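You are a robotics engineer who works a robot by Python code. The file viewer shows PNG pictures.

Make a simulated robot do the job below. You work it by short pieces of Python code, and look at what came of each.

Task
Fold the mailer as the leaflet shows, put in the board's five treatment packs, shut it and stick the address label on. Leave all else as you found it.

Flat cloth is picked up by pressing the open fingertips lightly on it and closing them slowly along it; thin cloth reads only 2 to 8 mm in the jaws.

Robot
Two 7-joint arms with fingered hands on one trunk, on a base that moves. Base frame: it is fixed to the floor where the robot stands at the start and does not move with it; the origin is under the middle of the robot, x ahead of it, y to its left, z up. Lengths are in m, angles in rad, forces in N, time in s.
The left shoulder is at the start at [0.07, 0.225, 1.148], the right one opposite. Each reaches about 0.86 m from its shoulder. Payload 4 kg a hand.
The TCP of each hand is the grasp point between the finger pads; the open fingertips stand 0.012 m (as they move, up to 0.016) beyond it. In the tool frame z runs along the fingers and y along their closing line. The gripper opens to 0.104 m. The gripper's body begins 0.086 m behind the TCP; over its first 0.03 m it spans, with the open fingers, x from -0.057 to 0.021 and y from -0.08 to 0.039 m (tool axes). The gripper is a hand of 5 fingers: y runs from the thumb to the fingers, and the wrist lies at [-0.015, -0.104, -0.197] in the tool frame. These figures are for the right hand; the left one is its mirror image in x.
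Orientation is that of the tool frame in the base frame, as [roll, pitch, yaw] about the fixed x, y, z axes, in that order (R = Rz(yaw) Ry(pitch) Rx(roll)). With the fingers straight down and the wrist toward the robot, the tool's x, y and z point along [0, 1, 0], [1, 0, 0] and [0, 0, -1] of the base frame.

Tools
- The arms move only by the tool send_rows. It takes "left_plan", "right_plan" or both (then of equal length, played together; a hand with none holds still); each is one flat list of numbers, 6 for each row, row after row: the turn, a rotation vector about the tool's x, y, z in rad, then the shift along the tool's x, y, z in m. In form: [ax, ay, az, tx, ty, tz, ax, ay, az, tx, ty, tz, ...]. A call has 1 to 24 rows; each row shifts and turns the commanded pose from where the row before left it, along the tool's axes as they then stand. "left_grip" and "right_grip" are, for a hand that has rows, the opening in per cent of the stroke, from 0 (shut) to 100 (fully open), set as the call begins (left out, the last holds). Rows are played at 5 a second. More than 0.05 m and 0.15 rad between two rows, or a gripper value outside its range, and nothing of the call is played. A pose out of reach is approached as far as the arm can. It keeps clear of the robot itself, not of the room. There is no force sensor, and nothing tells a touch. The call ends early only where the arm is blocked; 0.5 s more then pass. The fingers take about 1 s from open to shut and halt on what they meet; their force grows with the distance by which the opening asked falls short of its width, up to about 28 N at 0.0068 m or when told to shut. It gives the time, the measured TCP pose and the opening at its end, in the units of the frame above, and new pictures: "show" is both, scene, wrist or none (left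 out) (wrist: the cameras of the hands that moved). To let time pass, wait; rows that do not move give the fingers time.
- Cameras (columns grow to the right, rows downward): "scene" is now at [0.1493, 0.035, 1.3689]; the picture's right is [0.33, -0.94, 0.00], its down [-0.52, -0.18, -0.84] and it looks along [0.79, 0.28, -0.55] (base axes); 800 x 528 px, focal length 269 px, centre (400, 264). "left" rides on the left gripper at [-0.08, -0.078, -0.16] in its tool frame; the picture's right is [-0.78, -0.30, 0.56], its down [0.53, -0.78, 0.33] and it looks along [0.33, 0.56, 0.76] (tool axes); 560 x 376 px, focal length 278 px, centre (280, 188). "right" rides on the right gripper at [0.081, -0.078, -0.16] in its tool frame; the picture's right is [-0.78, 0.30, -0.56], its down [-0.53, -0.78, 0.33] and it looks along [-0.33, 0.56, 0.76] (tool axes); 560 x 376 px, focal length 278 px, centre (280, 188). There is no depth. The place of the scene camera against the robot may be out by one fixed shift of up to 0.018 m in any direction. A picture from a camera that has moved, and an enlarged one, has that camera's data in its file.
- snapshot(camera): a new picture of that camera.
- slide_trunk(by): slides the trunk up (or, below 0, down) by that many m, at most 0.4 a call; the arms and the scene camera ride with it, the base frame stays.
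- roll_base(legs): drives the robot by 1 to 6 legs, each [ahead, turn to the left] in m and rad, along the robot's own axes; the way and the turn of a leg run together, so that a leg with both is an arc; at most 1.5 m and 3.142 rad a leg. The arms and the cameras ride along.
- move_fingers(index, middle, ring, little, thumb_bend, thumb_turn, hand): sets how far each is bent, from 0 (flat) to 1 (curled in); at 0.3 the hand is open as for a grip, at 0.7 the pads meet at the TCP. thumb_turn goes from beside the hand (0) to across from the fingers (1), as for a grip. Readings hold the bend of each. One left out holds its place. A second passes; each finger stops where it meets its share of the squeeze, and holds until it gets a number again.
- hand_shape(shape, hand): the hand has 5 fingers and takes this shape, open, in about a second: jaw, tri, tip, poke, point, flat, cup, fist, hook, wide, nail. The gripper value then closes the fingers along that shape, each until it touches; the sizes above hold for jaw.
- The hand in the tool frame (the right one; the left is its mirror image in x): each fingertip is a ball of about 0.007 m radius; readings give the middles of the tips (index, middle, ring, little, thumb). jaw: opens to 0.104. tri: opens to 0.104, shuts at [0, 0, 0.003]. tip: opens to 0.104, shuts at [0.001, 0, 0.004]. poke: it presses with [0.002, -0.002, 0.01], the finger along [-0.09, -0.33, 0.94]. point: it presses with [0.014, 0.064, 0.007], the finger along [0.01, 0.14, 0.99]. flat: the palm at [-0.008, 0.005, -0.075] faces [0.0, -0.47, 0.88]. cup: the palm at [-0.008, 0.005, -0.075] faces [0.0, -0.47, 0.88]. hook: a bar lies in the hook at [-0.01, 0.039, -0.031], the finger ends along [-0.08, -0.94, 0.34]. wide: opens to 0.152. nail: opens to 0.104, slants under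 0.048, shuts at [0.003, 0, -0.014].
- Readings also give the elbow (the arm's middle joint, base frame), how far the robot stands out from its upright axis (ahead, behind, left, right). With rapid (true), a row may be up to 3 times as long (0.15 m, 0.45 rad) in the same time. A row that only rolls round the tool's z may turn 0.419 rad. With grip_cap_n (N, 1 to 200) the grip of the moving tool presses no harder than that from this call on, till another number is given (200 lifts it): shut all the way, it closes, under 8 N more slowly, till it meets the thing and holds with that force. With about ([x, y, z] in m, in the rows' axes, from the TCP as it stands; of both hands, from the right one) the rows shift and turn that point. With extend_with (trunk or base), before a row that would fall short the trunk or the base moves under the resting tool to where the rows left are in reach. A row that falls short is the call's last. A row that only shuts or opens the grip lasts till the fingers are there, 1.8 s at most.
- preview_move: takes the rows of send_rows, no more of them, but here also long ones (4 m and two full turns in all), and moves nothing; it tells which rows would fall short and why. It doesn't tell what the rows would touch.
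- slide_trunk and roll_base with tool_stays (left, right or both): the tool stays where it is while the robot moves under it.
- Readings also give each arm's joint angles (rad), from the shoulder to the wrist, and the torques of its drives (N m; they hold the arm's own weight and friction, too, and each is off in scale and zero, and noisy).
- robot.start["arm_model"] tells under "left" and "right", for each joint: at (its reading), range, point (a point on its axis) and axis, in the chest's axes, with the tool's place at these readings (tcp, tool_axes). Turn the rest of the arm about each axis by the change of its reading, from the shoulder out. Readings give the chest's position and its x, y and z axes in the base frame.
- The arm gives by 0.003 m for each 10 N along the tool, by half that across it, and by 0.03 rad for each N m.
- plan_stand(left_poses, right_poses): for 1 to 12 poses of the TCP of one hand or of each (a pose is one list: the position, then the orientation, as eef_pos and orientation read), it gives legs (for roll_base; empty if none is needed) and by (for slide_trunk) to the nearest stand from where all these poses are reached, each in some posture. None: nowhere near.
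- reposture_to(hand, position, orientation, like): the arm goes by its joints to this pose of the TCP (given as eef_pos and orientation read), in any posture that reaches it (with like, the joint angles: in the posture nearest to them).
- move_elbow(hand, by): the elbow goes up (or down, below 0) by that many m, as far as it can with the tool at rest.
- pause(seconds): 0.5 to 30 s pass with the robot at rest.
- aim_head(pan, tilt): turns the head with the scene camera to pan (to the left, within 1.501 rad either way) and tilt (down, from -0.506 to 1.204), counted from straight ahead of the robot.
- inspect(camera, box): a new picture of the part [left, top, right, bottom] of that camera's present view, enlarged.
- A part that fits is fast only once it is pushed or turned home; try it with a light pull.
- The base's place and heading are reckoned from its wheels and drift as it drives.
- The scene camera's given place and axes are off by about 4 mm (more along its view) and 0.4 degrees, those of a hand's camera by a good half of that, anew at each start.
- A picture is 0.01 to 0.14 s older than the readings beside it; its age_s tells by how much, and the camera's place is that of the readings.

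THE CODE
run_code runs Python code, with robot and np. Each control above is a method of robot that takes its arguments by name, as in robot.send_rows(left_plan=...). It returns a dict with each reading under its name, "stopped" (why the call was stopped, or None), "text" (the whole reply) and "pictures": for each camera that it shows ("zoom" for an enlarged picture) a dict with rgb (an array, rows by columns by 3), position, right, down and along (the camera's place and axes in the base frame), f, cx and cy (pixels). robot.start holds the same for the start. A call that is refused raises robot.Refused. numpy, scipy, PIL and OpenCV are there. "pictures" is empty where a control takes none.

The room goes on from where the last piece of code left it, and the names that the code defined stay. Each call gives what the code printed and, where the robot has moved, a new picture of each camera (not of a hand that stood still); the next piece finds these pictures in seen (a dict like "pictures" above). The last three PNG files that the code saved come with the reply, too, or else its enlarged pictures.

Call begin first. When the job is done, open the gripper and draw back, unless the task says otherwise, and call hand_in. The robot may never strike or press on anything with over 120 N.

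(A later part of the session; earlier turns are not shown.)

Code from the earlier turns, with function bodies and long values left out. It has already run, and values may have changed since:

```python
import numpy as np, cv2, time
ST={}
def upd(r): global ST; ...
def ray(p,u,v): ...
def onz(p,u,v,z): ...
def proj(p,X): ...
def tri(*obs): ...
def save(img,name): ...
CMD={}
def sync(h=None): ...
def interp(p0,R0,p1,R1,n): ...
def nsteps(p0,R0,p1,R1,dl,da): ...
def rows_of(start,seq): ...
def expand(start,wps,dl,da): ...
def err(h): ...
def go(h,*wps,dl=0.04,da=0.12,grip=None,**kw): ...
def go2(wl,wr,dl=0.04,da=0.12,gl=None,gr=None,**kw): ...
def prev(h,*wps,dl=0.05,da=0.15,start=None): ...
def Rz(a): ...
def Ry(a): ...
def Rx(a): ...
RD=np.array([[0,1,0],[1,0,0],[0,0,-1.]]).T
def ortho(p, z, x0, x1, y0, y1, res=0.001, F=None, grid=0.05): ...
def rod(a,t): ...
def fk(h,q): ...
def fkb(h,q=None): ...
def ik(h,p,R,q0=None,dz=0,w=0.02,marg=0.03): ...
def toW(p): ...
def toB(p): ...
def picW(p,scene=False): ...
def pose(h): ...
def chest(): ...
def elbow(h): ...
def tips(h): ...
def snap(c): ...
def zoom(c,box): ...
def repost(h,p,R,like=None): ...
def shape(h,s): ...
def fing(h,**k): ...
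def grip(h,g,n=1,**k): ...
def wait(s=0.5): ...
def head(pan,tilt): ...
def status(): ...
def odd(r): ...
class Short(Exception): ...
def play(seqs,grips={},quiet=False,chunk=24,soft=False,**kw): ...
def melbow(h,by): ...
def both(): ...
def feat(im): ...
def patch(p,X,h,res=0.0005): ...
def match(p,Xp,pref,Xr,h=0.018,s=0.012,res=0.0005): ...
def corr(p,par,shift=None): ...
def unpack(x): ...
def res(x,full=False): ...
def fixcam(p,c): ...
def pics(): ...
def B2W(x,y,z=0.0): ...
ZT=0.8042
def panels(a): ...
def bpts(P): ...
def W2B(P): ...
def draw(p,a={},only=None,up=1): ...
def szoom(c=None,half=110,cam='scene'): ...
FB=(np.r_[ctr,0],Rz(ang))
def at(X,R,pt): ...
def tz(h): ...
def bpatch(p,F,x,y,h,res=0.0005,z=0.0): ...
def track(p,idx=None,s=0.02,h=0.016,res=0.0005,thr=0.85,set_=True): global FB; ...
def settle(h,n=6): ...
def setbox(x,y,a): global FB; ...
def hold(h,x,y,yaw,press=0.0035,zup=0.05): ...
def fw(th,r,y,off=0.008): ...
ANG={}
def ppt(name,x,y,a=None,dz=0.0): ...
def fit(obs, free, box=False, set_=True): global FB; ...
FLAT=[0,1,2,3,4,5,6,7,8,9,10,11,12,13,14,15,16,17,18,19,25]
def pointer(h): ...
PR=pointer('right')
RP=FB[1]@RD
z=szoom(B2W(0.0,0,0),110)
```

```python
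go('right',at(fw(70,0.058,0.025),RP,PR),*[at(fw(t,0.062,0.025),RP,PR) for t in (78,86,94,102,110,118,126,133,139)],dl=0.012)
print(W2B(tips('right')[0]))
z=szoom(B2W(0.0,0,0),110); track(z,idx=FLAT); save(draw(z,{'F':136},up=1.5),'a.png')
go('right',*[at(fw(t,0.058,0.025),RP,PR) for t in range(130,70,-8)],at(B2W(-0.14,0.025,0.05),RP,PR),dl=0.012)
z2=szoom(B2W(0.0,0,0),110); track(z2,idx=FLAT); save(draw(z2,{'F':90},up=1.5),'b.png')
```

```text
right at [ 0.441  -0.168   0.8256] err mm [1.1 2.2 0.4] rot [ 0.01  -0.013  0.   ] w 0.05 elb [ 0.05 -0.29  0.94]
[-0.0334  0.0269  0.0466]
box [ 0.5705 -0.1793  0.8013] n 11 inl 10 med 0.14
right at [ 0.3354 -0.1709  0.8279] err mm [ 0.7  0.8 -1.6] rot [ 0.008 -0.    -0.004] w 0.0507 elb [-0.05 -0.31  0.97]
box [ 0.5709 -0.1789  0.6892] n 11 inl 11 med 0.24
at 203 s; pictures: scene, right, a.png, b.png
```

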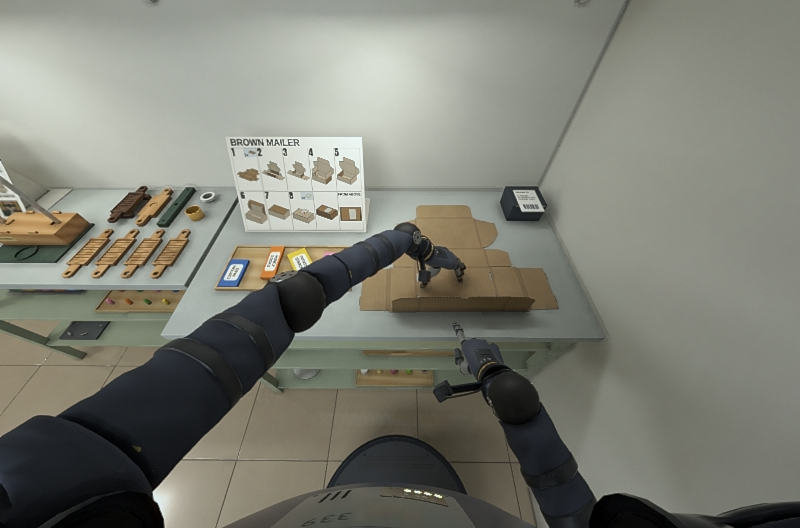

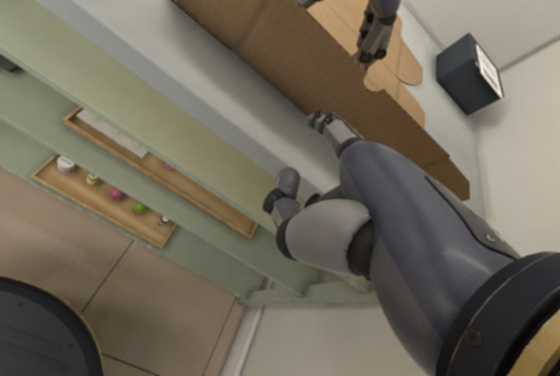

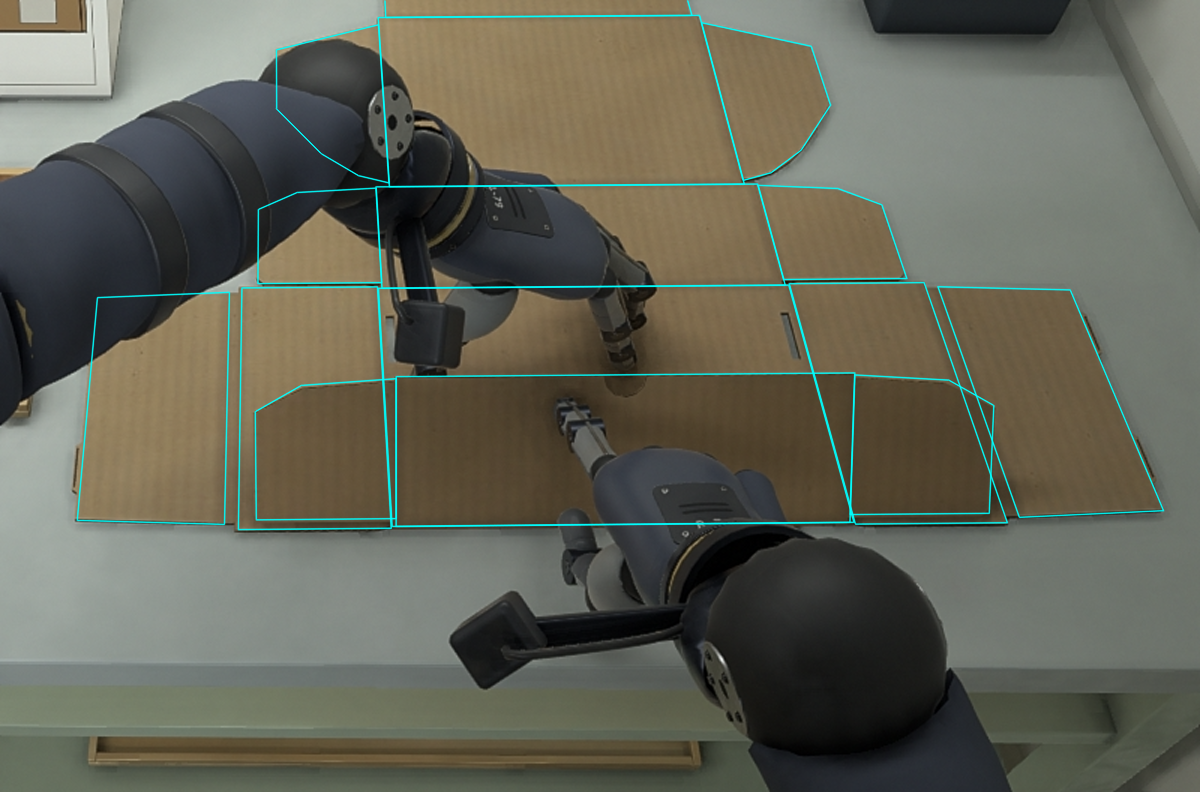

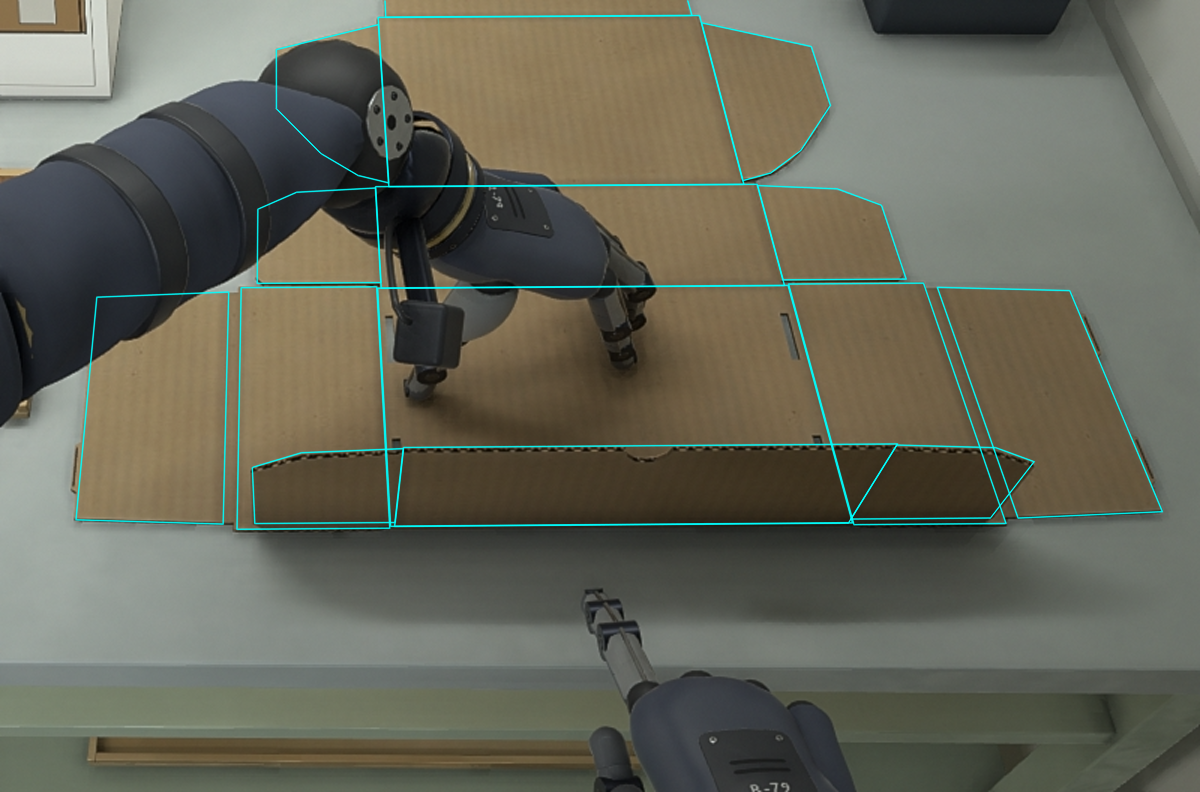

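```python
ANG['F']=90
p,R=CMD['left']; go('left',(p+[0,0,0.05],None),(p+[0,0.06,0.13],None),([0.55,0.10,0.96],Rz(-50)@RD),dl=0.025); sync('left')
go('right',(B2W(-0.2,-0.04,0.13),RP))
shape('right','jaw'); grip('right',45,n=4); settle('right'); sync('right')
RB=FB[1]@RD
go('right',(B2W(-0.076,-0.03,0.13),RB),(B2W(-0.076,-0.03,0.05),RB),dl=0.025)
print(W2B(tips('right')))
grip('right',0,n=5,grip_cap_n=8); print(ST['right_gripper_width'],W2B(tips('right')))
z=szoom(B2W(0.0,0,0),110); track(z,idx=FLAT); save(draw(z,ANG,up=1.5),'a.png')
```

```text
left at [0.5497 0.1011 0.9593] err mm [-0.3  1.1 -0.7] rot [ 0.003  0.    -0.004] w 0.0949 elb [0.31 0.44 1.18]
right at [ 0.3731 -0.2202  0.9342] err mm [ 1.8  1.2 -0. ] rot [ 0.007  0.003 -0.004] w 0.0507 elb [ 0.03 -0.34  0.96]
right at [ 0.3717 -0.2204  0.9338] err mm [ 0.4  1.  -0.4] rot [ 0.007  0.003 -0.004] w 0.0466 elb [ 0.03 -0.34  0.96]
right at [ 0.4956 -0.2093  0.8534] err mm [ 0.4  0.5 -0.8] rot [-0.005 -0.002  0.002] w 0.0466 elb [ 0.11 -0.31  0.95]
[[-0.0458 -0.0231  0.0444]
 [-0.0456 -0.0398  0.0455]
 [-0.0447 -0.0562  0.049 ]
 [-0.0419 -0.0718  0.0611]
 [-0.1072 -0.03    0.0457]]
right at [ 0.4958 -0.2093  0.8536] err mm [ 0.6  0.5 -0.6] rot [-0.005 -0.003  0.005] w 0.0021 elb [ 0.11 -0.31  0.95]
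0.0021 [[-0.0727 -0.0227  0.0452]
 [-0.0701 -0.0403  0.0478]
 [-0.0724 -0.0572  0.0487]
 [-0.0737 -0.0722  0.0623]
 [-0.0863 -0.0295  0.0465]]
box [ 0.5689 -0.1791  0.5385] n 16 inl 15 med 0.22
at 217 s; pictures: scene, right, left, a.png
```

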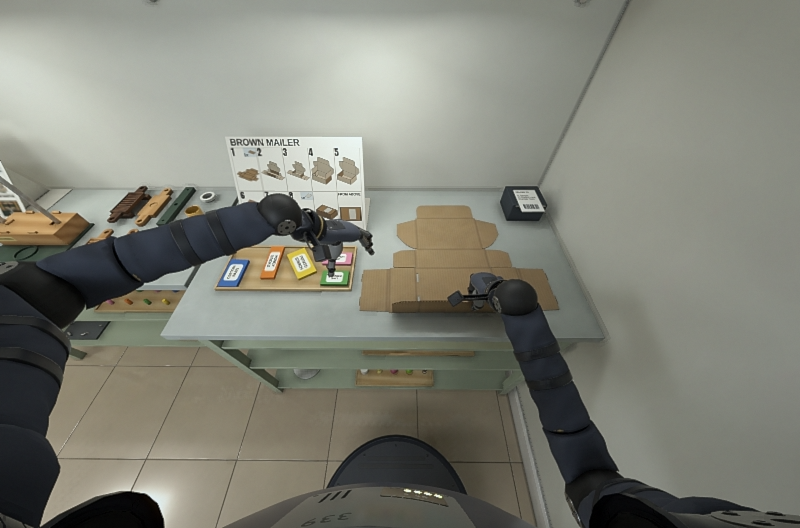

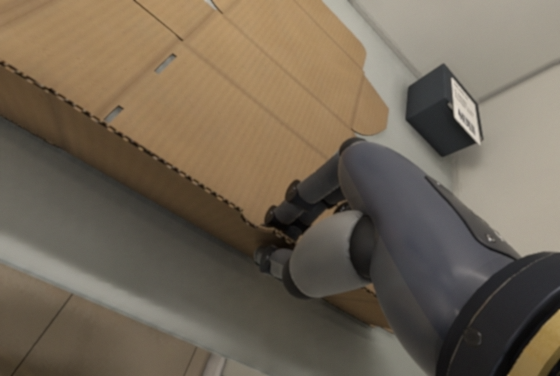

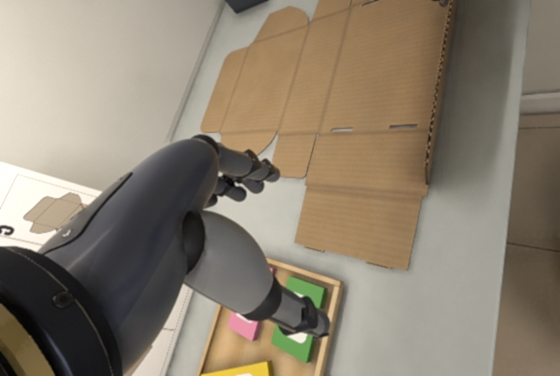

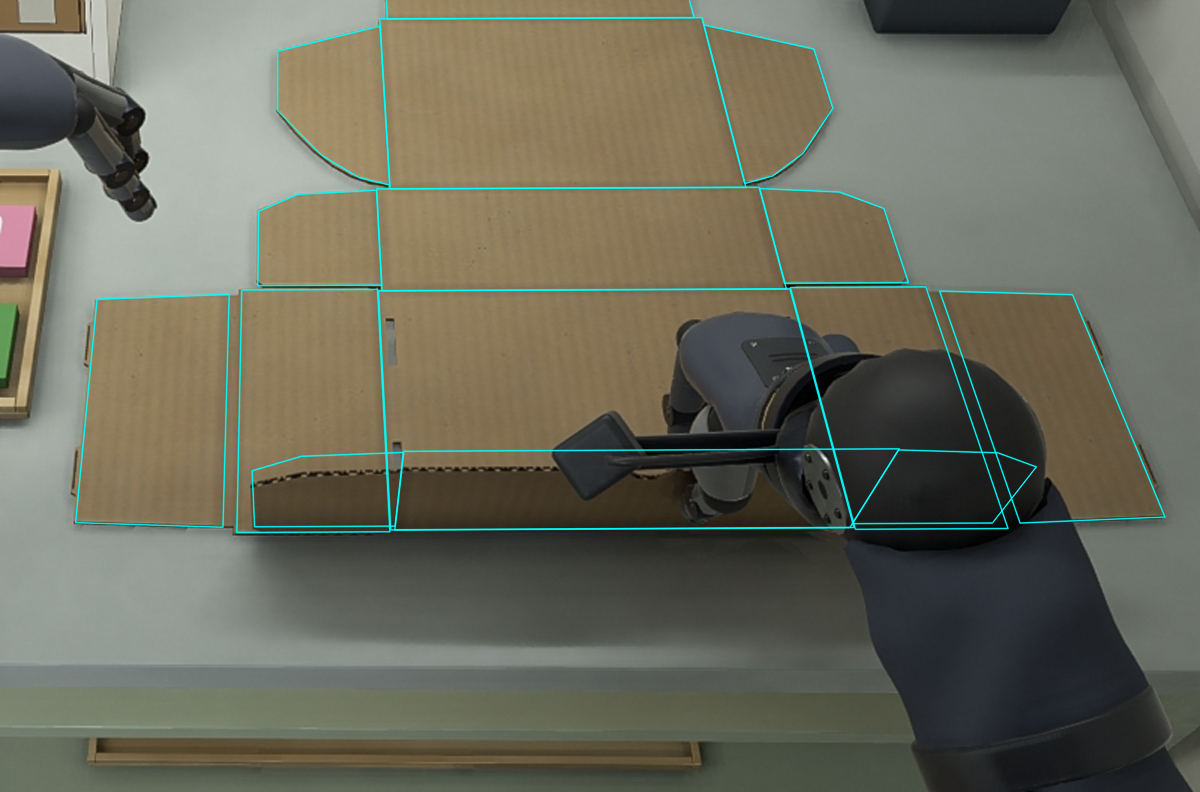

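```python
p,R=CMD['right']
go('right',(p+[-0.065,0.008,0.001],Rz(-0.5)@R),dl=0.008)
setbox(0.504,-0.171,0)
grip('right',45,n=4,grip_cap_n=200)
p,R=CMD['right']; go('right',(p+[0,0,0.07],None),(p+[0.09,-0.03,0.12],None),dl=0.025)
z=szoom(B2W(0.05,0,0),140); track(z,idx=FLAT); save(draw(z,ANG,up=1.5),'a.png')
```

```text
right at [ 0.4313 -0.2028  0.8542] err mm [ 1.1 -1.  -1. ] rot [-0.006 -0.005  0.007] w 0.0017 elb [ 0.05 -0.32  0.95]
right at [ 0.4314 -0.2033  0.8542] err mm [ 1.2 -1.4 -1. ] rot [-0.006 -0.003  0.007] w 0.0468 elb [ 0.05 -0.32  0.95]
right at [ 0.5197 -0.2318  0.9758] err mm [-0.5  0.1  0.6] rot [-0.003 -0.002  0.004] w 0.0468 elb [ 0.19 -0.32  0.97]
box [ 0.5081 -0.1779 -3.8262] n 10 inl 8 med 0.85
at 224 s; pictures: scene, right, a.png
```

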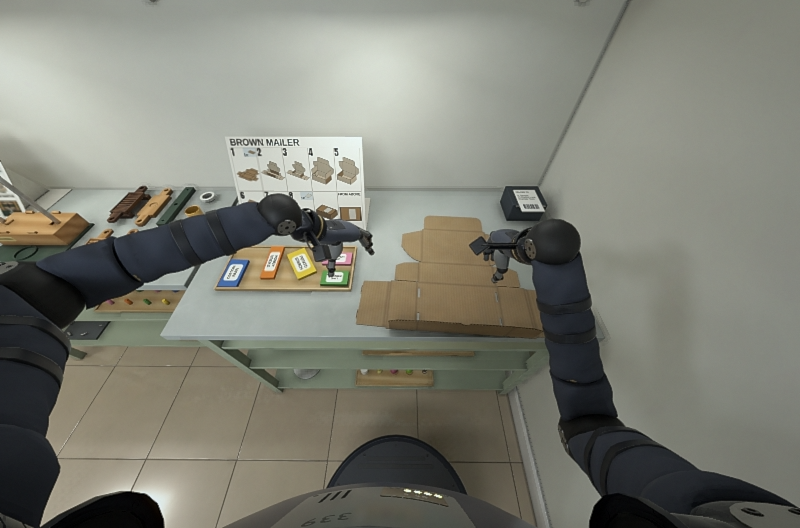

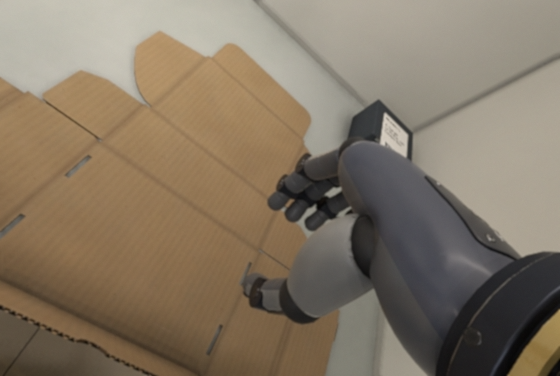

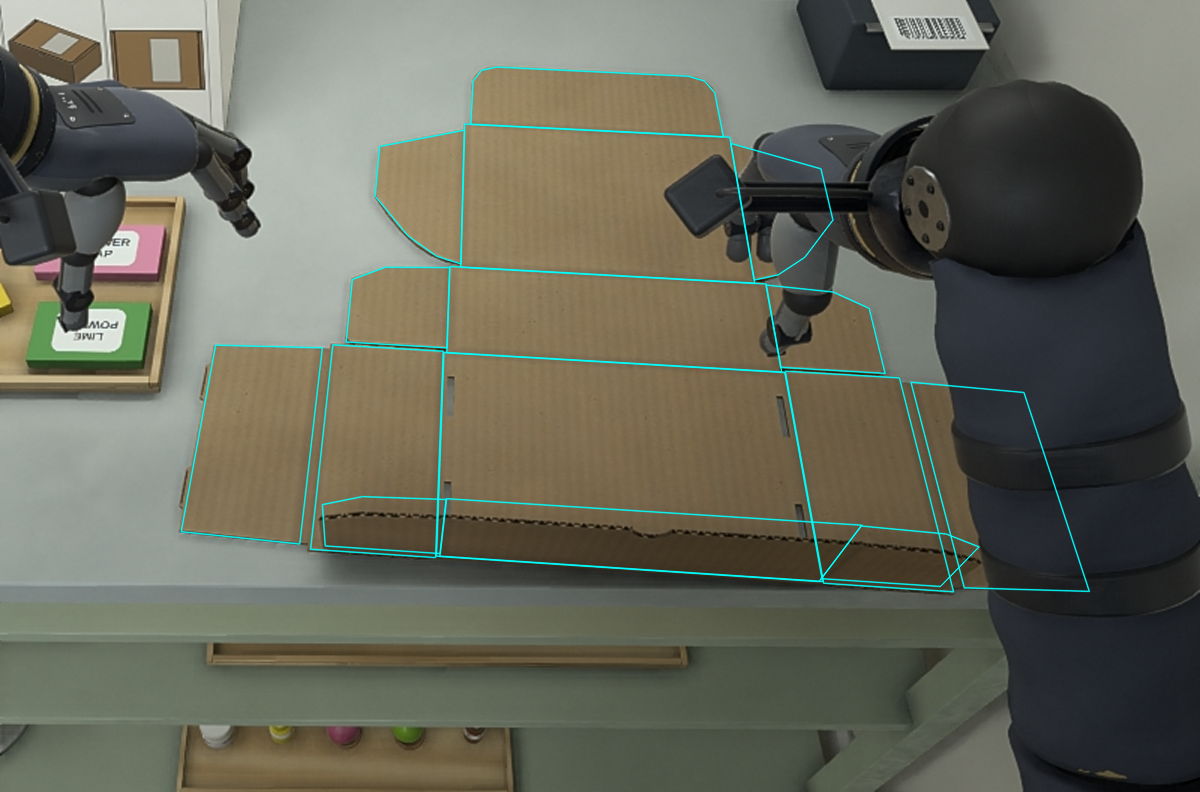

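```python
r=upd(robot.roll_base(legs=[[0.085,0]])); print(odd(r),ST['robot x, y, heading'])
r=upd(robot.slide_trunk(by=-0.04)); wait(); sync(); status(); print(chest())
p=head(-0.15,0.95)
z=szoom(B2W(0.08,0,0),150); track(z,idx=FLAT); save(draw(z,ANG,up=1.5),'a.png')
PL=PR*[-1,1,1]
def bw(th,r,y,off=0.008):
    t=np.radians(th);return B2W(0.075+r*np.cos(t)+off*np.sin(t),y,-0.001+r*np.sin(t)-off*np.cos(t))
for yaw in (-90,-110,-125):
  for th in (20,60,90,136):
    q,e1,e2,pts=ik('left',*at(bw(th,0.1,0.06),FB[1]@Rz(yaw)@RD,PL))
    print(yaw,th,q.round(2),round(e1,4),round(e2,3),'elb',W2B(pts[3]).round(2),'wr',W2B(pts[5]).round(2))
```

```text
{} [0.3478, 0.2126, 0.542]
left [0.633  0.1004 0.9209] elbow [0.3878 0.4347 1.1481] q [1.225, 0.764, -1.457, 1.745, 1.22, -0.85, 0.138] bend [0.32, 0.32, 0.32, 0.33, 0.35, 0.97]
right [ 0.6027 -0.2314  0.9345] elbow [ 0.2672 -0.3198  0.937 ] q [0.316, 0.291, -0.136, 2.07, 0.23, -1.686, 0.244] bend [0.52, 0.52, 0.52, 0.52, 0.52, 1.0]
(array([ 0.0816, -0.0037,  1.2321]), array([[ 1.    ,  0.0019, -0.0001],
       [-0.0019,  1.    ,  0.0001],
       [ 0.0001,  0.    ,  1.    ]]))
box [ 0.5082 -0.1778 -3.9086] n 17 inl 16 med 0.27
-90 20 [ 1.1  -0.05 -1.16  0.44  1.65 -1.13 -1.41] 0.0002 0.001 elb [-0.08  0.36  0.29] wr [0.2  0.26 0.2 ]
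-90 60 [ 1.12  0.21 -1.28  1.02  1.64 -1.1  -1.03] 0.0001 0.0 elb [-0.09  0.44  0.29] wr [0.16 0.26 0.25]
-90 90 [ 1.13  0.35 -1.36  1.33  1.61 -1.04 -0.82] 0.0 0.0 elb [-0.1   0.49  0.29] wr [0.11 0.26 0.27]
-90 136 [ 1.1   0.47 -1.49  1.63  1.5  -0.9  -0.62] 0.0 0.0 elb [-0.12  0.53  0.29] wr [0.04 0.26 0.25]
-110 20 [ 1.2  -0.2  -1.3   0.13  1.83 -1.22 -1.84] 0.027 0.144 elb [-0.08  0.31  0.32] wr [0.21 0.25 0.21]
-110 60 [ 1.25 -0.21 -1.1   0.16  1.64 -1.41 -1.75] 0.002 0.011 elb [-0.07  0.31  0.34] wr [0.22 0.24 0.26]
-110 90 [ 1.15  0.11 -1.24  0.89  1.71 -1.34 -1.36] 0.0001 0.0 elb [-0.08  0.41  0.3 ] wr [0.18 0.24 0.27]
-110 136 [ 1.07  0.29 -1.35  1.3   1.68 -1.19 -1.15] 0.0 0.0 elb [-0.1   0.47  0.28] wr [0.1  0.24 0.25]
-125 20 [ 1.22 -0.23 -1.32  0.13  1.8  -1.25 -2.03] 0.0483 0.256 elb [-0.08  0.3   0.32] wr [0.21 0.23 0.22]
-125 60 [ 1.28 -0.25 -1.21  0.13  1.72 -1.44 -1.96] 0.0232 0.128 elb [-0.07  0.3   0.34] wr [0.22 0.22 0.27]
-125 90 [ 1.27 -0.24 -1.13  0.2   1.64 -1.56 -1.88] 0.001 0.005 elb [-0.07  0.3   0.34] wr [0.22 0.21 0.27]
-125 136 [ 1.1   0.11 -1.3   1.    1.71 -1.4  -1.49] 0.0001 0.0 elb [-0.09  0.41  0.28] wr [0.15 0.21 0.25]
at 228 s; pictures: scene, right, left, a.png
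```

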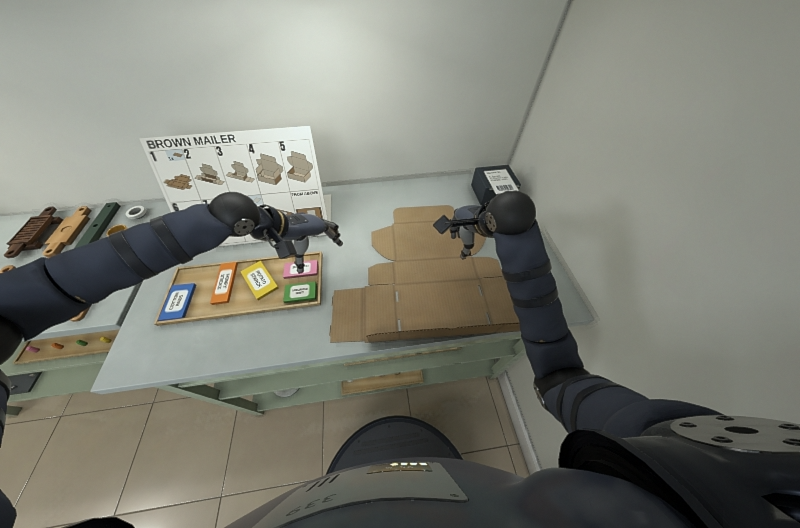

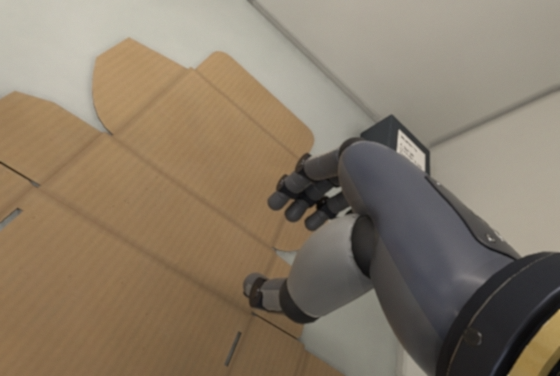

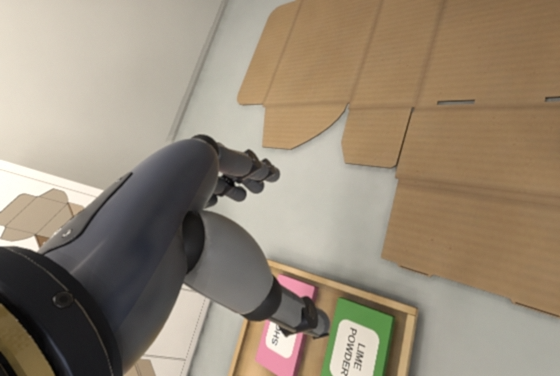

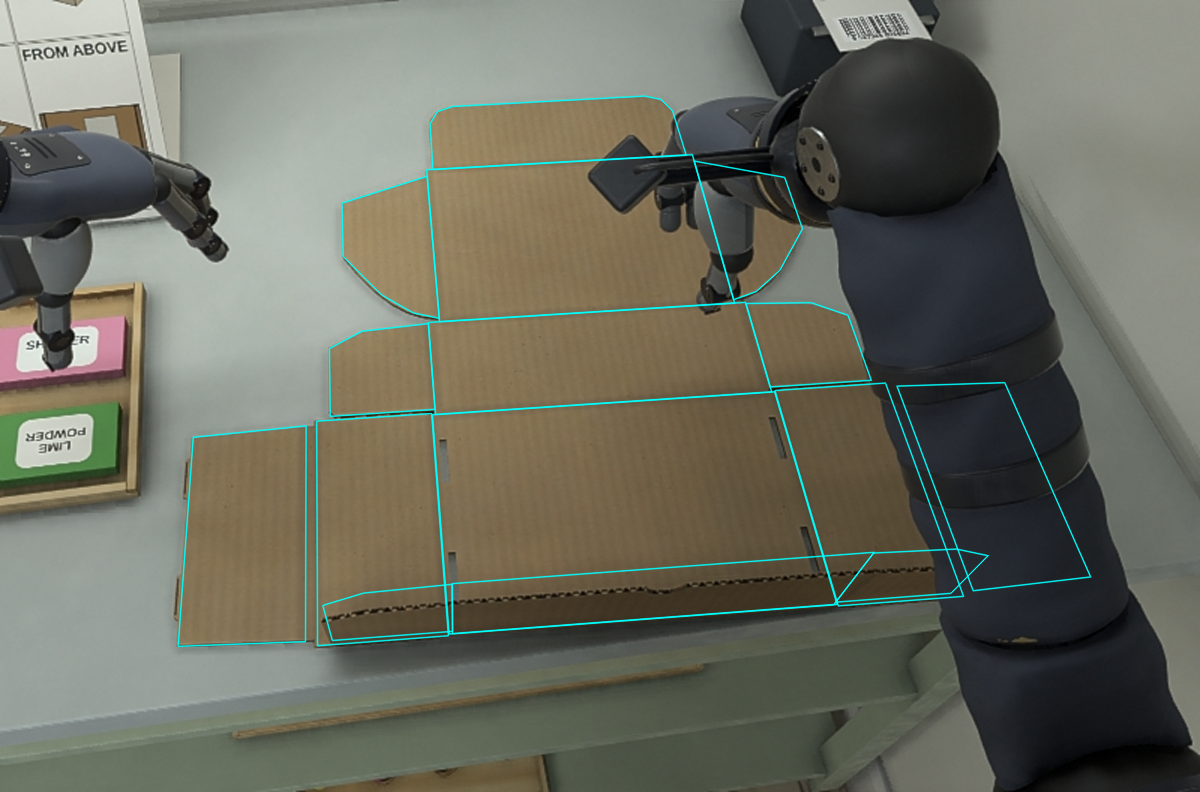

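```python
src=r'''
MCP=np.array([[0.008,0.036,-0.080],[-0.011,0.040,-0.078],[-0.029,0.036,-0.080],[-0.046,0.028,-0.086]])
FL=np.array([[0.042,0.024,0.016],[0.044,0.026,0.018],[0.042,0.025,0.016],[0.034,0.020,0.014]])
def fchain(m,tip,L):
    d=np.linalg.norm(tip-m);lo,hi=0,2.2
    def e(a): return np.array([L[0]+L[1]*np.cos(a)+L[2]*np.cos(1.7*a),L[1]*np.sin(a)+L[2]*np.sin(1.7*a)])
    for i in range(18):
        a=(lo+hi)/2
        if np.linalg.norm(e(a))>d: lo=a
        else: hi=a
    v=e(a);ph=np.arctan2(v[1],v[0]);u=(tip-m)/d;n=np.cross([1,0,0],u);n/=np.linalg.norm(n)
    dr=lambda t:u*np.cos(t-ph)+n*np.sin(t-ph)
    p1=m+L[0]*dr(0);p2=p1+L[1]*dr(a);return [m,p1,p2,tip]
def handcaps(h,ft=None):
    ft=np.array(ST[h+'_fingertips'] if ft is None else ft,float).copy();mir=np.array([-1,1,1]) if h=='left' else np.ones(3)
    ft=ft*mir;C=[]
    for i,n in enumerate(['idx','mid','rng','lit']):
        c=fchain(MCP[i],ft[i],FL[i])
        C+=[(n+'1',c[0],c[1],0.009),(n+'2',c[1],c[2],0.008),(n+'3',c[2],c[3],0.007)]
    for x,xb in ((0.006,0.0),(-0.017,-0.015),(-0.041,-0.03)):
        C.append(('palm',np.array([x,0.024,-0.088]),np.array([xb,-0.035,-0.130]),0.016))
    t=ft[4];b=np.array([0.0,-0.012,-0.112]);u=(t-b)/np.linalg.norm(t-b);d=np.linalg.norm(t-b)
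    out=np.array([0,-1.,0]) if t[1]<0.0 else np.array([0.6,-0.7,0.3]);out=out-u*(u@out);out/=np.linalg.norm(out)
    k=np.sqrt(max(0.128**2-d*d,0))/2
    m=b+u*d*0.43+out*k*0.85;ip=b+u*d*0.86+out*k*0.58
    C+=[('thenar',b,b+(m-b)*0.75,0.019),('th1',m,ip,0.0105),('th2',ip,t,0.008)]
    w=np.array([-0.015,-0.104,-0.197]);f=np.array([-0.015,-0.05,-0.135])
    C+=[('cuff',f+[0,-0.012,-0.015],w,0.036),('wrist',w,w,0.045),('cam',np.array([0.083,-0.08,-0.165]),np.array([0.087,-0.087,-0.175]),0.021),('camarm',np.array([0.083,-0.085,-0.172]),np.array([0.01,-0.085,-0.172]),0.008)]
    return [(n,a*mir,b*mir,r) for n,a,b,r in C]
def spheres(h,p=None,R=None,ft=None,elb=None,caps=None):
    if p is None: p,R=pose(h)
    P=[];Rr=[];N=[]
    for n,a,b,r in (caps or handcaps(h,ft)):
        k=max(1,int(np.linalg.norm(b-a)/0.006)+1)
        for t in np.linspace(0,1,k+1): P.append(R@(a+(b-a)*t)+p);Rr.append(r);N.append(n)
    if elb is not None:
        w=R@np.array([0.015 if h=='left' else -0.015,-0.104,-0.197])+p
        for t in np.linspace(0.1,1,16): P.append(w+(elb-w)*t);Rr.append(0.042+0.02*t);N.append('fore')
    return np.array(P),np.array(Rr),N
def pdist(P,poly):
    o=poly[0];e1=poly[1]-o;e1=e1/np.linalg.norm(e1);n=np.cross(e1,poly[-1]-o);n/=np.linalg.norm(n);e2=np.cross(n,e1)
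    q=np.stack([(poly-o)@e1,(poly-o)@e2],-1);x=np.stack([(P-o)@e1,(P-o)@e2],-1);hh=(P-o)@n
    dm=np.full(len(P),9.);sg=[]
    for i in range(len(q)):
        a=q[i];b=q[(i+1)%len(q)];t=np.clip((x-a)@(b-a)/((b-a)@(b-a)),0,1)
        dm=np.minimum(dm,np.linalg.norm(x-a-t[:,None]*(b-a),axis=1));sg.append((b-a)[0]*(x-a)[:,1]-(b-a)[1]*(x-a)[:,0])
    sg=np.array(sg);ins=(sg>=0).all(0)|(sg<=0).all(0);dm[ins]=0
    return np.hypot(dm,hh)
def clear(h,p=None,R=None,a=None,ft=None,elb=None,lim=0.008,skip=(),caps=None):
    P,r,N=spheres(h,p,R,ft,elb,caps);out={}
    def add(nm,d):
        for i in np.where(d<lim)[0]:
            k=N[i][:4]+'/'+nm
            if k in skip or nm in skip or N[i] in skip: continue
            out[k]=min(out.get(k,99),int(round(d[i]*1000)))
    for n,poly in panels(ANG if a is None else a)[0].items(): add(n,pdist(P,bpts(poly))-r)
    dx=np.maximum(0.421-P[:,0],0);dz=np.maximum(P[:,2]-(ZT-0.0024),0);add('table',np.hypot(dx,dz)-r)
    add('wall',P[:,1]+0.555-r-0.01)
    return out
def hh(pl,pr,el=None,er=None):
    A,ra,Na=spheres('left',*pl,elb=el);B,rb,Nb=spheres('right',*pr,elb=er)
    D=np.linalg.norm(A[:,None]-B[None],axis=2)-ra[:,None]-rb[None];i,j=np.unravel_index(D.argmin(),D.shape)
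    return int(D.min()*1000),Na[i],Nb[j]
def drawhand(im,p,h,up=1):
    q,R=pose(h)
    for n,a,b,r in handcaps(h):
        X=np.array([R@a+q,R@b+q]);d=(X-p['position'])@p['along']
        if d.min()<0.03: continue
        uv=proj(p,X)*up
        cv2.line(im,tuple(int(v) for v in uv[0]),tuple(int(v) for v in uv[1]),(255,0,0),1)
        for k in (0,1): cv2.circle(im,tuple(int(v) for v in uv[k]),int(r*p['f']*up/d[k]),(0,255,0),1)
    return im
'''
open('h10.py','w').write(src); exec(src)
ANG['F']=82
def scoop(h):
    shape(h,'nail'); grip(h,46,n=3,quiet=True); settle(h); fing(h,index=1.0); settle(h); print(ST[h+'_bend'],ST[h+'_fingertips'])
    return np.array(ST[h+'_fingertips'][4])
THL=scoop('left')
go('right',(B2W(0.0,-0.06,0.11),FB[1]@Rz(10)@RD),grip=60)
pr=snap('right'); uv=proj(pr,pose('left')[0]); print(uv)
z=szoom(pose('left')[0]+[0,0.05,0.08],75); im=cv2.resize(z['rgb'],None,fx=1.5,fy=1.5); save(drawhand(im,z,'left',1.5),'a.png')
z=szoom(pose('right')[0]+[0,0.0,0.1],95); im=cv2.resize(z['rgb'],None,fx=1.5,fy=1.5); save(drawhand(im,z,'right',1.5),'b.png')
z=snap('left'); im=cv2.resize(z['rgb'],None,fx=2,fy=2); save(drawhand(drawhand(im,z,'right',2),z,'left',2),'c.png')
```

```text
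[1.0, 0.93, 0.95, 0.96, 0.39, 1.0] [[-0.0057, -0.0055, -0.0575], [0.0086, -0.0042, -0.0471], [0.0255, -0.0065, -0.0554], [0.0368, -0.0079, -0.0626], [-0.0009, -0.031, -0.0138]]
right at [ 0.5051 -0.2391  0.915 ] err mm [ 1.  -1.4  0.8] rot [-0.003 -0.004  0.001] w 0.0611 elb [ 0.17 -0.35  0.92]
[ -38.2   -243.542]
at 236 s; pictures: scene, right, left, a.png, b.png, c.png
```

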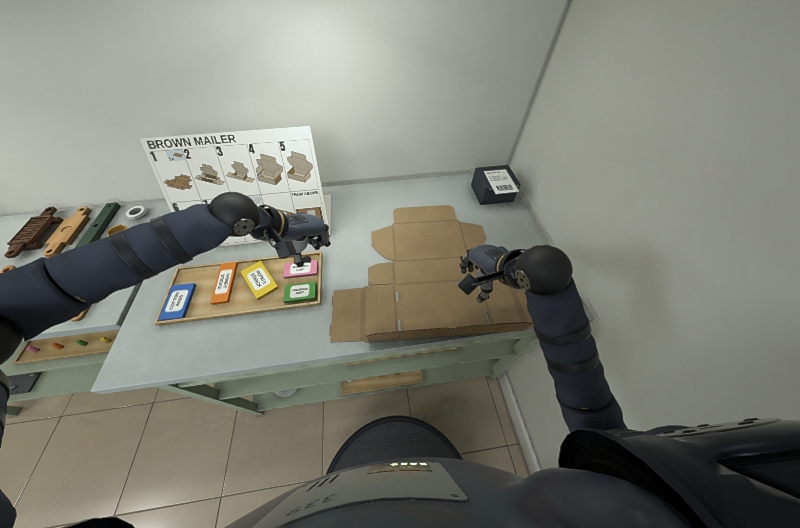

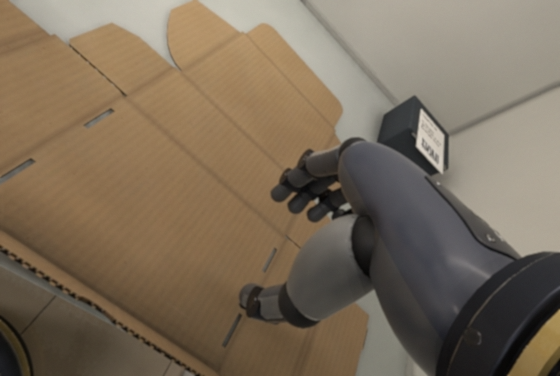

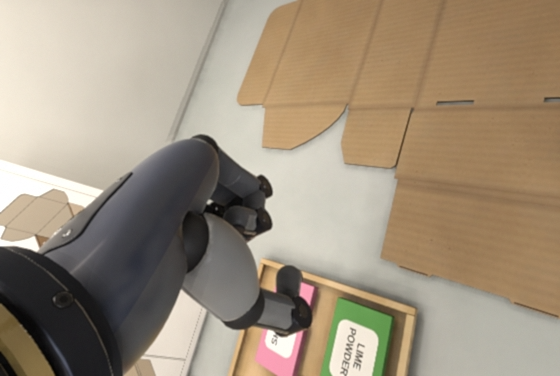

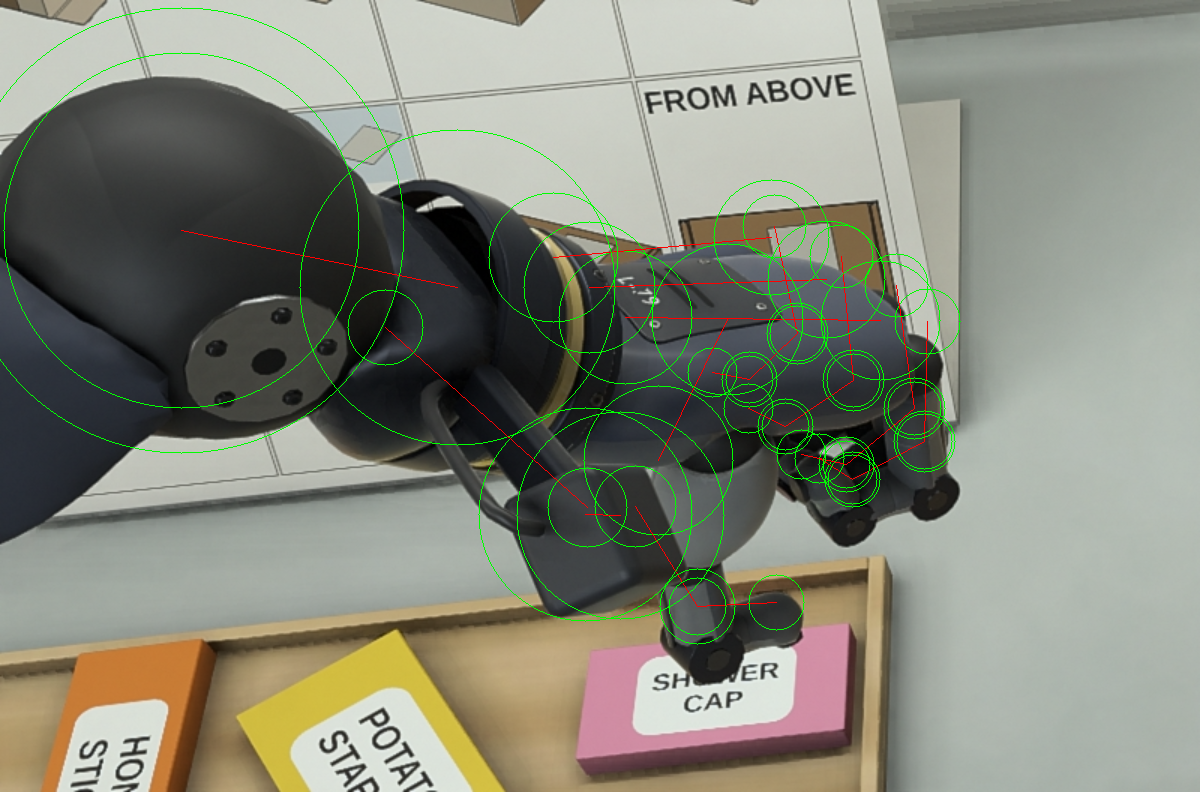

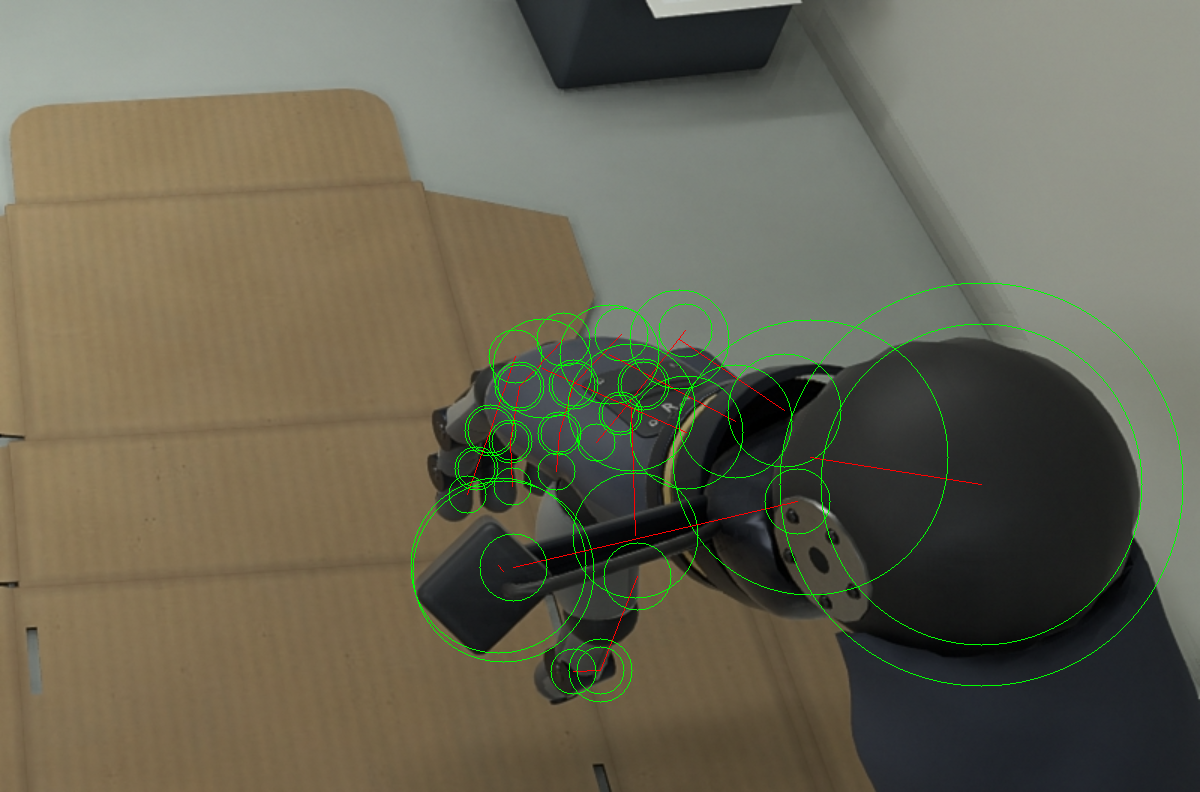

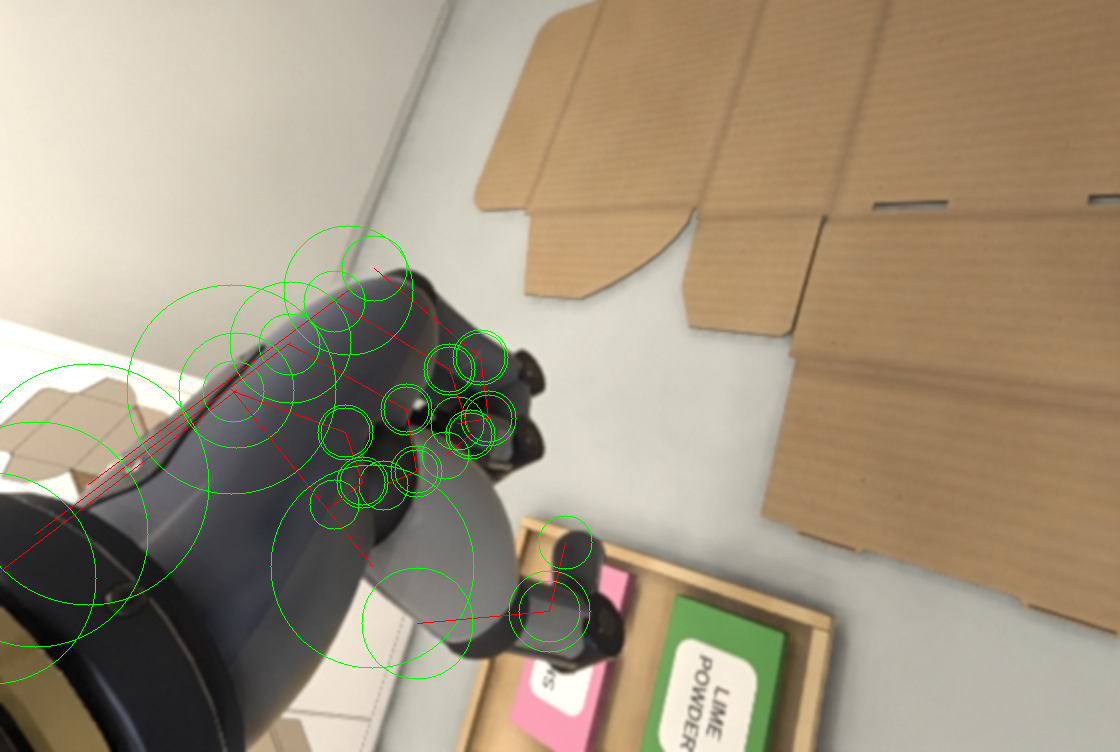

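```python
zs=szoom(pose('left')[0]+[0,0.05,0.08],75); zl=snap('left')
p,R=pose('left')
for n,a,b in [('PIPdisc',(935,500),(530,372)),('DIPdisc',(851,527),(530,440)),('MCP',(918,355),(403,295)),('IPdisc',(715,658),(605,625)),('thtip',(778,617),(577,556)),('thMCP',(690,555),(478,622)),('thbase',(720,450),(375,505))]:
    X,e=tri((zs,a[0]/1.5,a[1]/1.5),(zl,b[0]/2,b[1]/2)); print(n,((X-p)@R*[-1,1,1]).round(4),e)
print(ST['left_fingertips'])
```

```text
PIPdisc [ 0.0154  0.018  -0.0273] [0.0003, 0.0003]
DIPdisc [ 0.0108 -0.0064 -0.0331] [0.0001, 0.0001]
MCP [ 0.0089  0.0299 -0.0723] [0.0001, 0.0001]
IPdisc [ 0.0067 -0.0559 -0.0174] [0.0009, 0.0009]
thtip [-0.0033 -0.0317 -0.0025] [0.0009, 0.0009]
thMCP [-0.1061 -0.0147  0.0707] [0.0004, 0.0004]
thbase [ 0.0024 -0.0296 -0.0816] [0.0025, 0.0025]
[[-0.0057, -0.0055, -0.0575], [0.0086, -0.0042, -0.0471], [0.0255, -0.0065, -0.0554], [0.0368, -0.0079, -0.0626], [-0.0009, -0.031, -0.0138]]
at 236 s; pictures: 255_zoom.png
```

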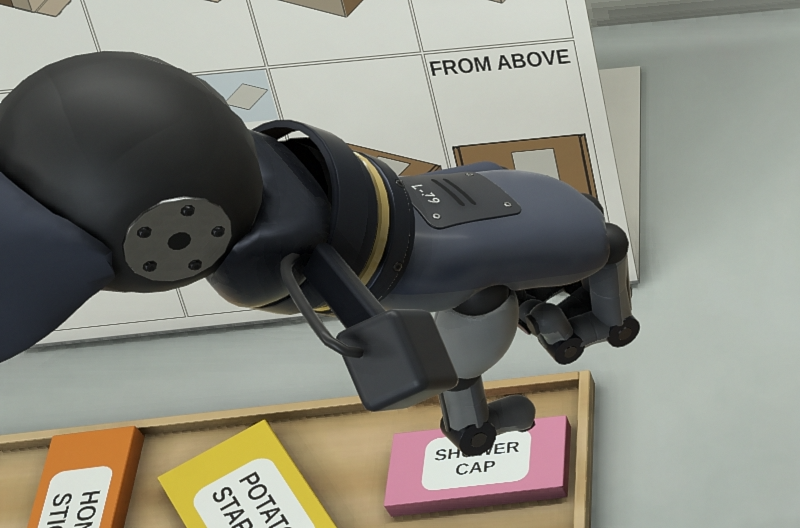

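```python
src=open('h10.py').read()
src=src.replace("MCP=np.array([[0.008,0.036,-0.080],[-0.011,0.040,-0.078],[-0.029,0.036,-0.080],[-0.046,0.028,-0.086]])","MCP=np.array([[0.009,0.033,-0.074],[-0.010,0.037,-0.072],[-0.027,0.033,-0.074],[-0.042,0.025,-0.080]])")
src=src.replace("[[0.042,0.024,0.016],[0.044,0.026,0.018],[0.042,0.025,0.016],[0.034,0.020,0.014]]","[[0.043,0.023,0.017],[0.045,0.025,0.018],[0.043,0.023,0.017],[0.034,0.019,0.015]]").replace("1.7*a","2.0*a").replace("lo,hi=0,2.2","lo,hi=0,1.8")
src=src.replace("((0.006,0.0),(-0.017,-0.015),(-0.041,-0.03))","((0.006,-0.003),(-0.015,-0.015),(-0.036,-0.027))").replace("np.array([x,0.024,-0.088])","np.array([x,0.02,-0.082])").replace("b=np.array([0.0,-0.012,-0.112])","b=np.array([0.0,-0.018,-0.098])").replace("0.128**2","0.112**2").replace("m=b+u*d*0.43+out*k*0.85;ip=b+u*d*0.86+out*k*0.58","m=b+u*d*0.50+out*k*0.78;ip=b+u*d*min(0.97,0.72+6.5*k)+out*k*0.68").replace("0.036),('wrist',w,w,0.045)","0.034),('wrist',w,w,0.04)")
open('h10.py','w').write(src); exec(src)
sync('right')
hold('right',0.005,-0.015,15,press=0.005,zup=0.07)
RS=FB[1]@Rz(-65)@RD; dS=np.array([np.cos(np.radians(-65)),np.sin(np.radians(-65)),0])
E0=np.array([0.190,0.156,0])
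def sp(s,z): 
    q=E0+dS*s; return at(B2W(q[0],q[1],z),RS,THL)
print(ik('left',*sp(-0.018,0.008))[:3], clear('left',*sp(-0.018,0.008)),hh(sp(0.01,0.008),pose('right')))
go('left',sp(-0.018,0.07)); sync('left'); go('left',sp(-0.018,0.016),dl=0.02)
for zz in (0.012,0.010,0.008,0.006,0.004):
    go('left',sp(-0.018,zz),quiet=True)
    print(zz,np.round(err('left')[0]*1000,1),np.round(err('left')[1],3),W2B(tips('left')[4]),ST['left_fingertips'][4],ST['left_joint torques'])
z=zoom('left',[200,220,380,340]); save(z['rgb'],'a.png')
```

```text
right at [ 0.5128 -0.1921  0.8139] err mm [0.7 1.1 3.3] rot [ 0.006 -0.004 -0.004] w 0.0611 elb [ 0.13 -0.32  0.91]
tips [-0.9 -0.3  2.9 14.8 -0.7]
(array([ 1.0691,  0.075 , -1.3186,  0.7482,  1.5118, -0.8165, -0.7485]), np.float64(8.449184790460891e-05), np.float64(0.0004599500821242572)) {'th1/table': 7, 'th2/table': 2} (152, 'cam', 'palm')
left at [ 0.7143 -0.0459  0.8584] err mm [ 0.4  1.1 -2. ] rot [ 0.004  0.007 -0.002] w 0.0357 elb [0.46 0.25 1.11]
left at [ 0.7138 -0.0471  0.8076] err mm [-0.1 -0.2  1.2] rot [-0.    -0.003 -0.   ] w 0.0358 elb [0.45 0.24 1.08]
0.012 [-0.7 -0.4  3. ] [-0.    -0.003 -0.   ] [0.1809 0.173  0.015 ] [-0.0012, -0.0323, -0.0139] [18.59, -0.48, 4.65, 2.42, 0.28, 0.6, -0.03]
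0.01 [-0.7  0.2  2.4] [-0.    -0.003 -0.   ] [0.1809 0.1735 0.0124] [-0.0012, -0.0323, -0.0139] [18.22, -0.3, 5.0, 2.17, 0.3, 0.62, -0.04]
0.008 [-0.3  0.  -0.1] [ 0.    -0.005 -0.   ] [0.1812 0.1733 0.0079] [-0.0012, -0.0323, -0.0139] [17.86, -0.31, 4.56, 2.33, 0.38, 0.51, -0.01]
0.006 [-0.5 -0.6  1.9] [-0.    -0.003 -0.   ] [0.1811 0.1727 0.0079] [-0.0012, -0.0323, -0.0139] [17.94, -0.29, 5.06, 2.24, 0.33, 0.5, -0.05]
0.004 [ 0.  -2.3  1.9] [-0.    -0.003 -0.   ] [0.1817 0.1711 0.0059] [-0.0012, -0.0323, -0.0139] [18.22, -0.34, 4.69, 2.24, 0.27, 0.43, -0.02]
at 244 s; pictures: scene, right, left, a.png
```

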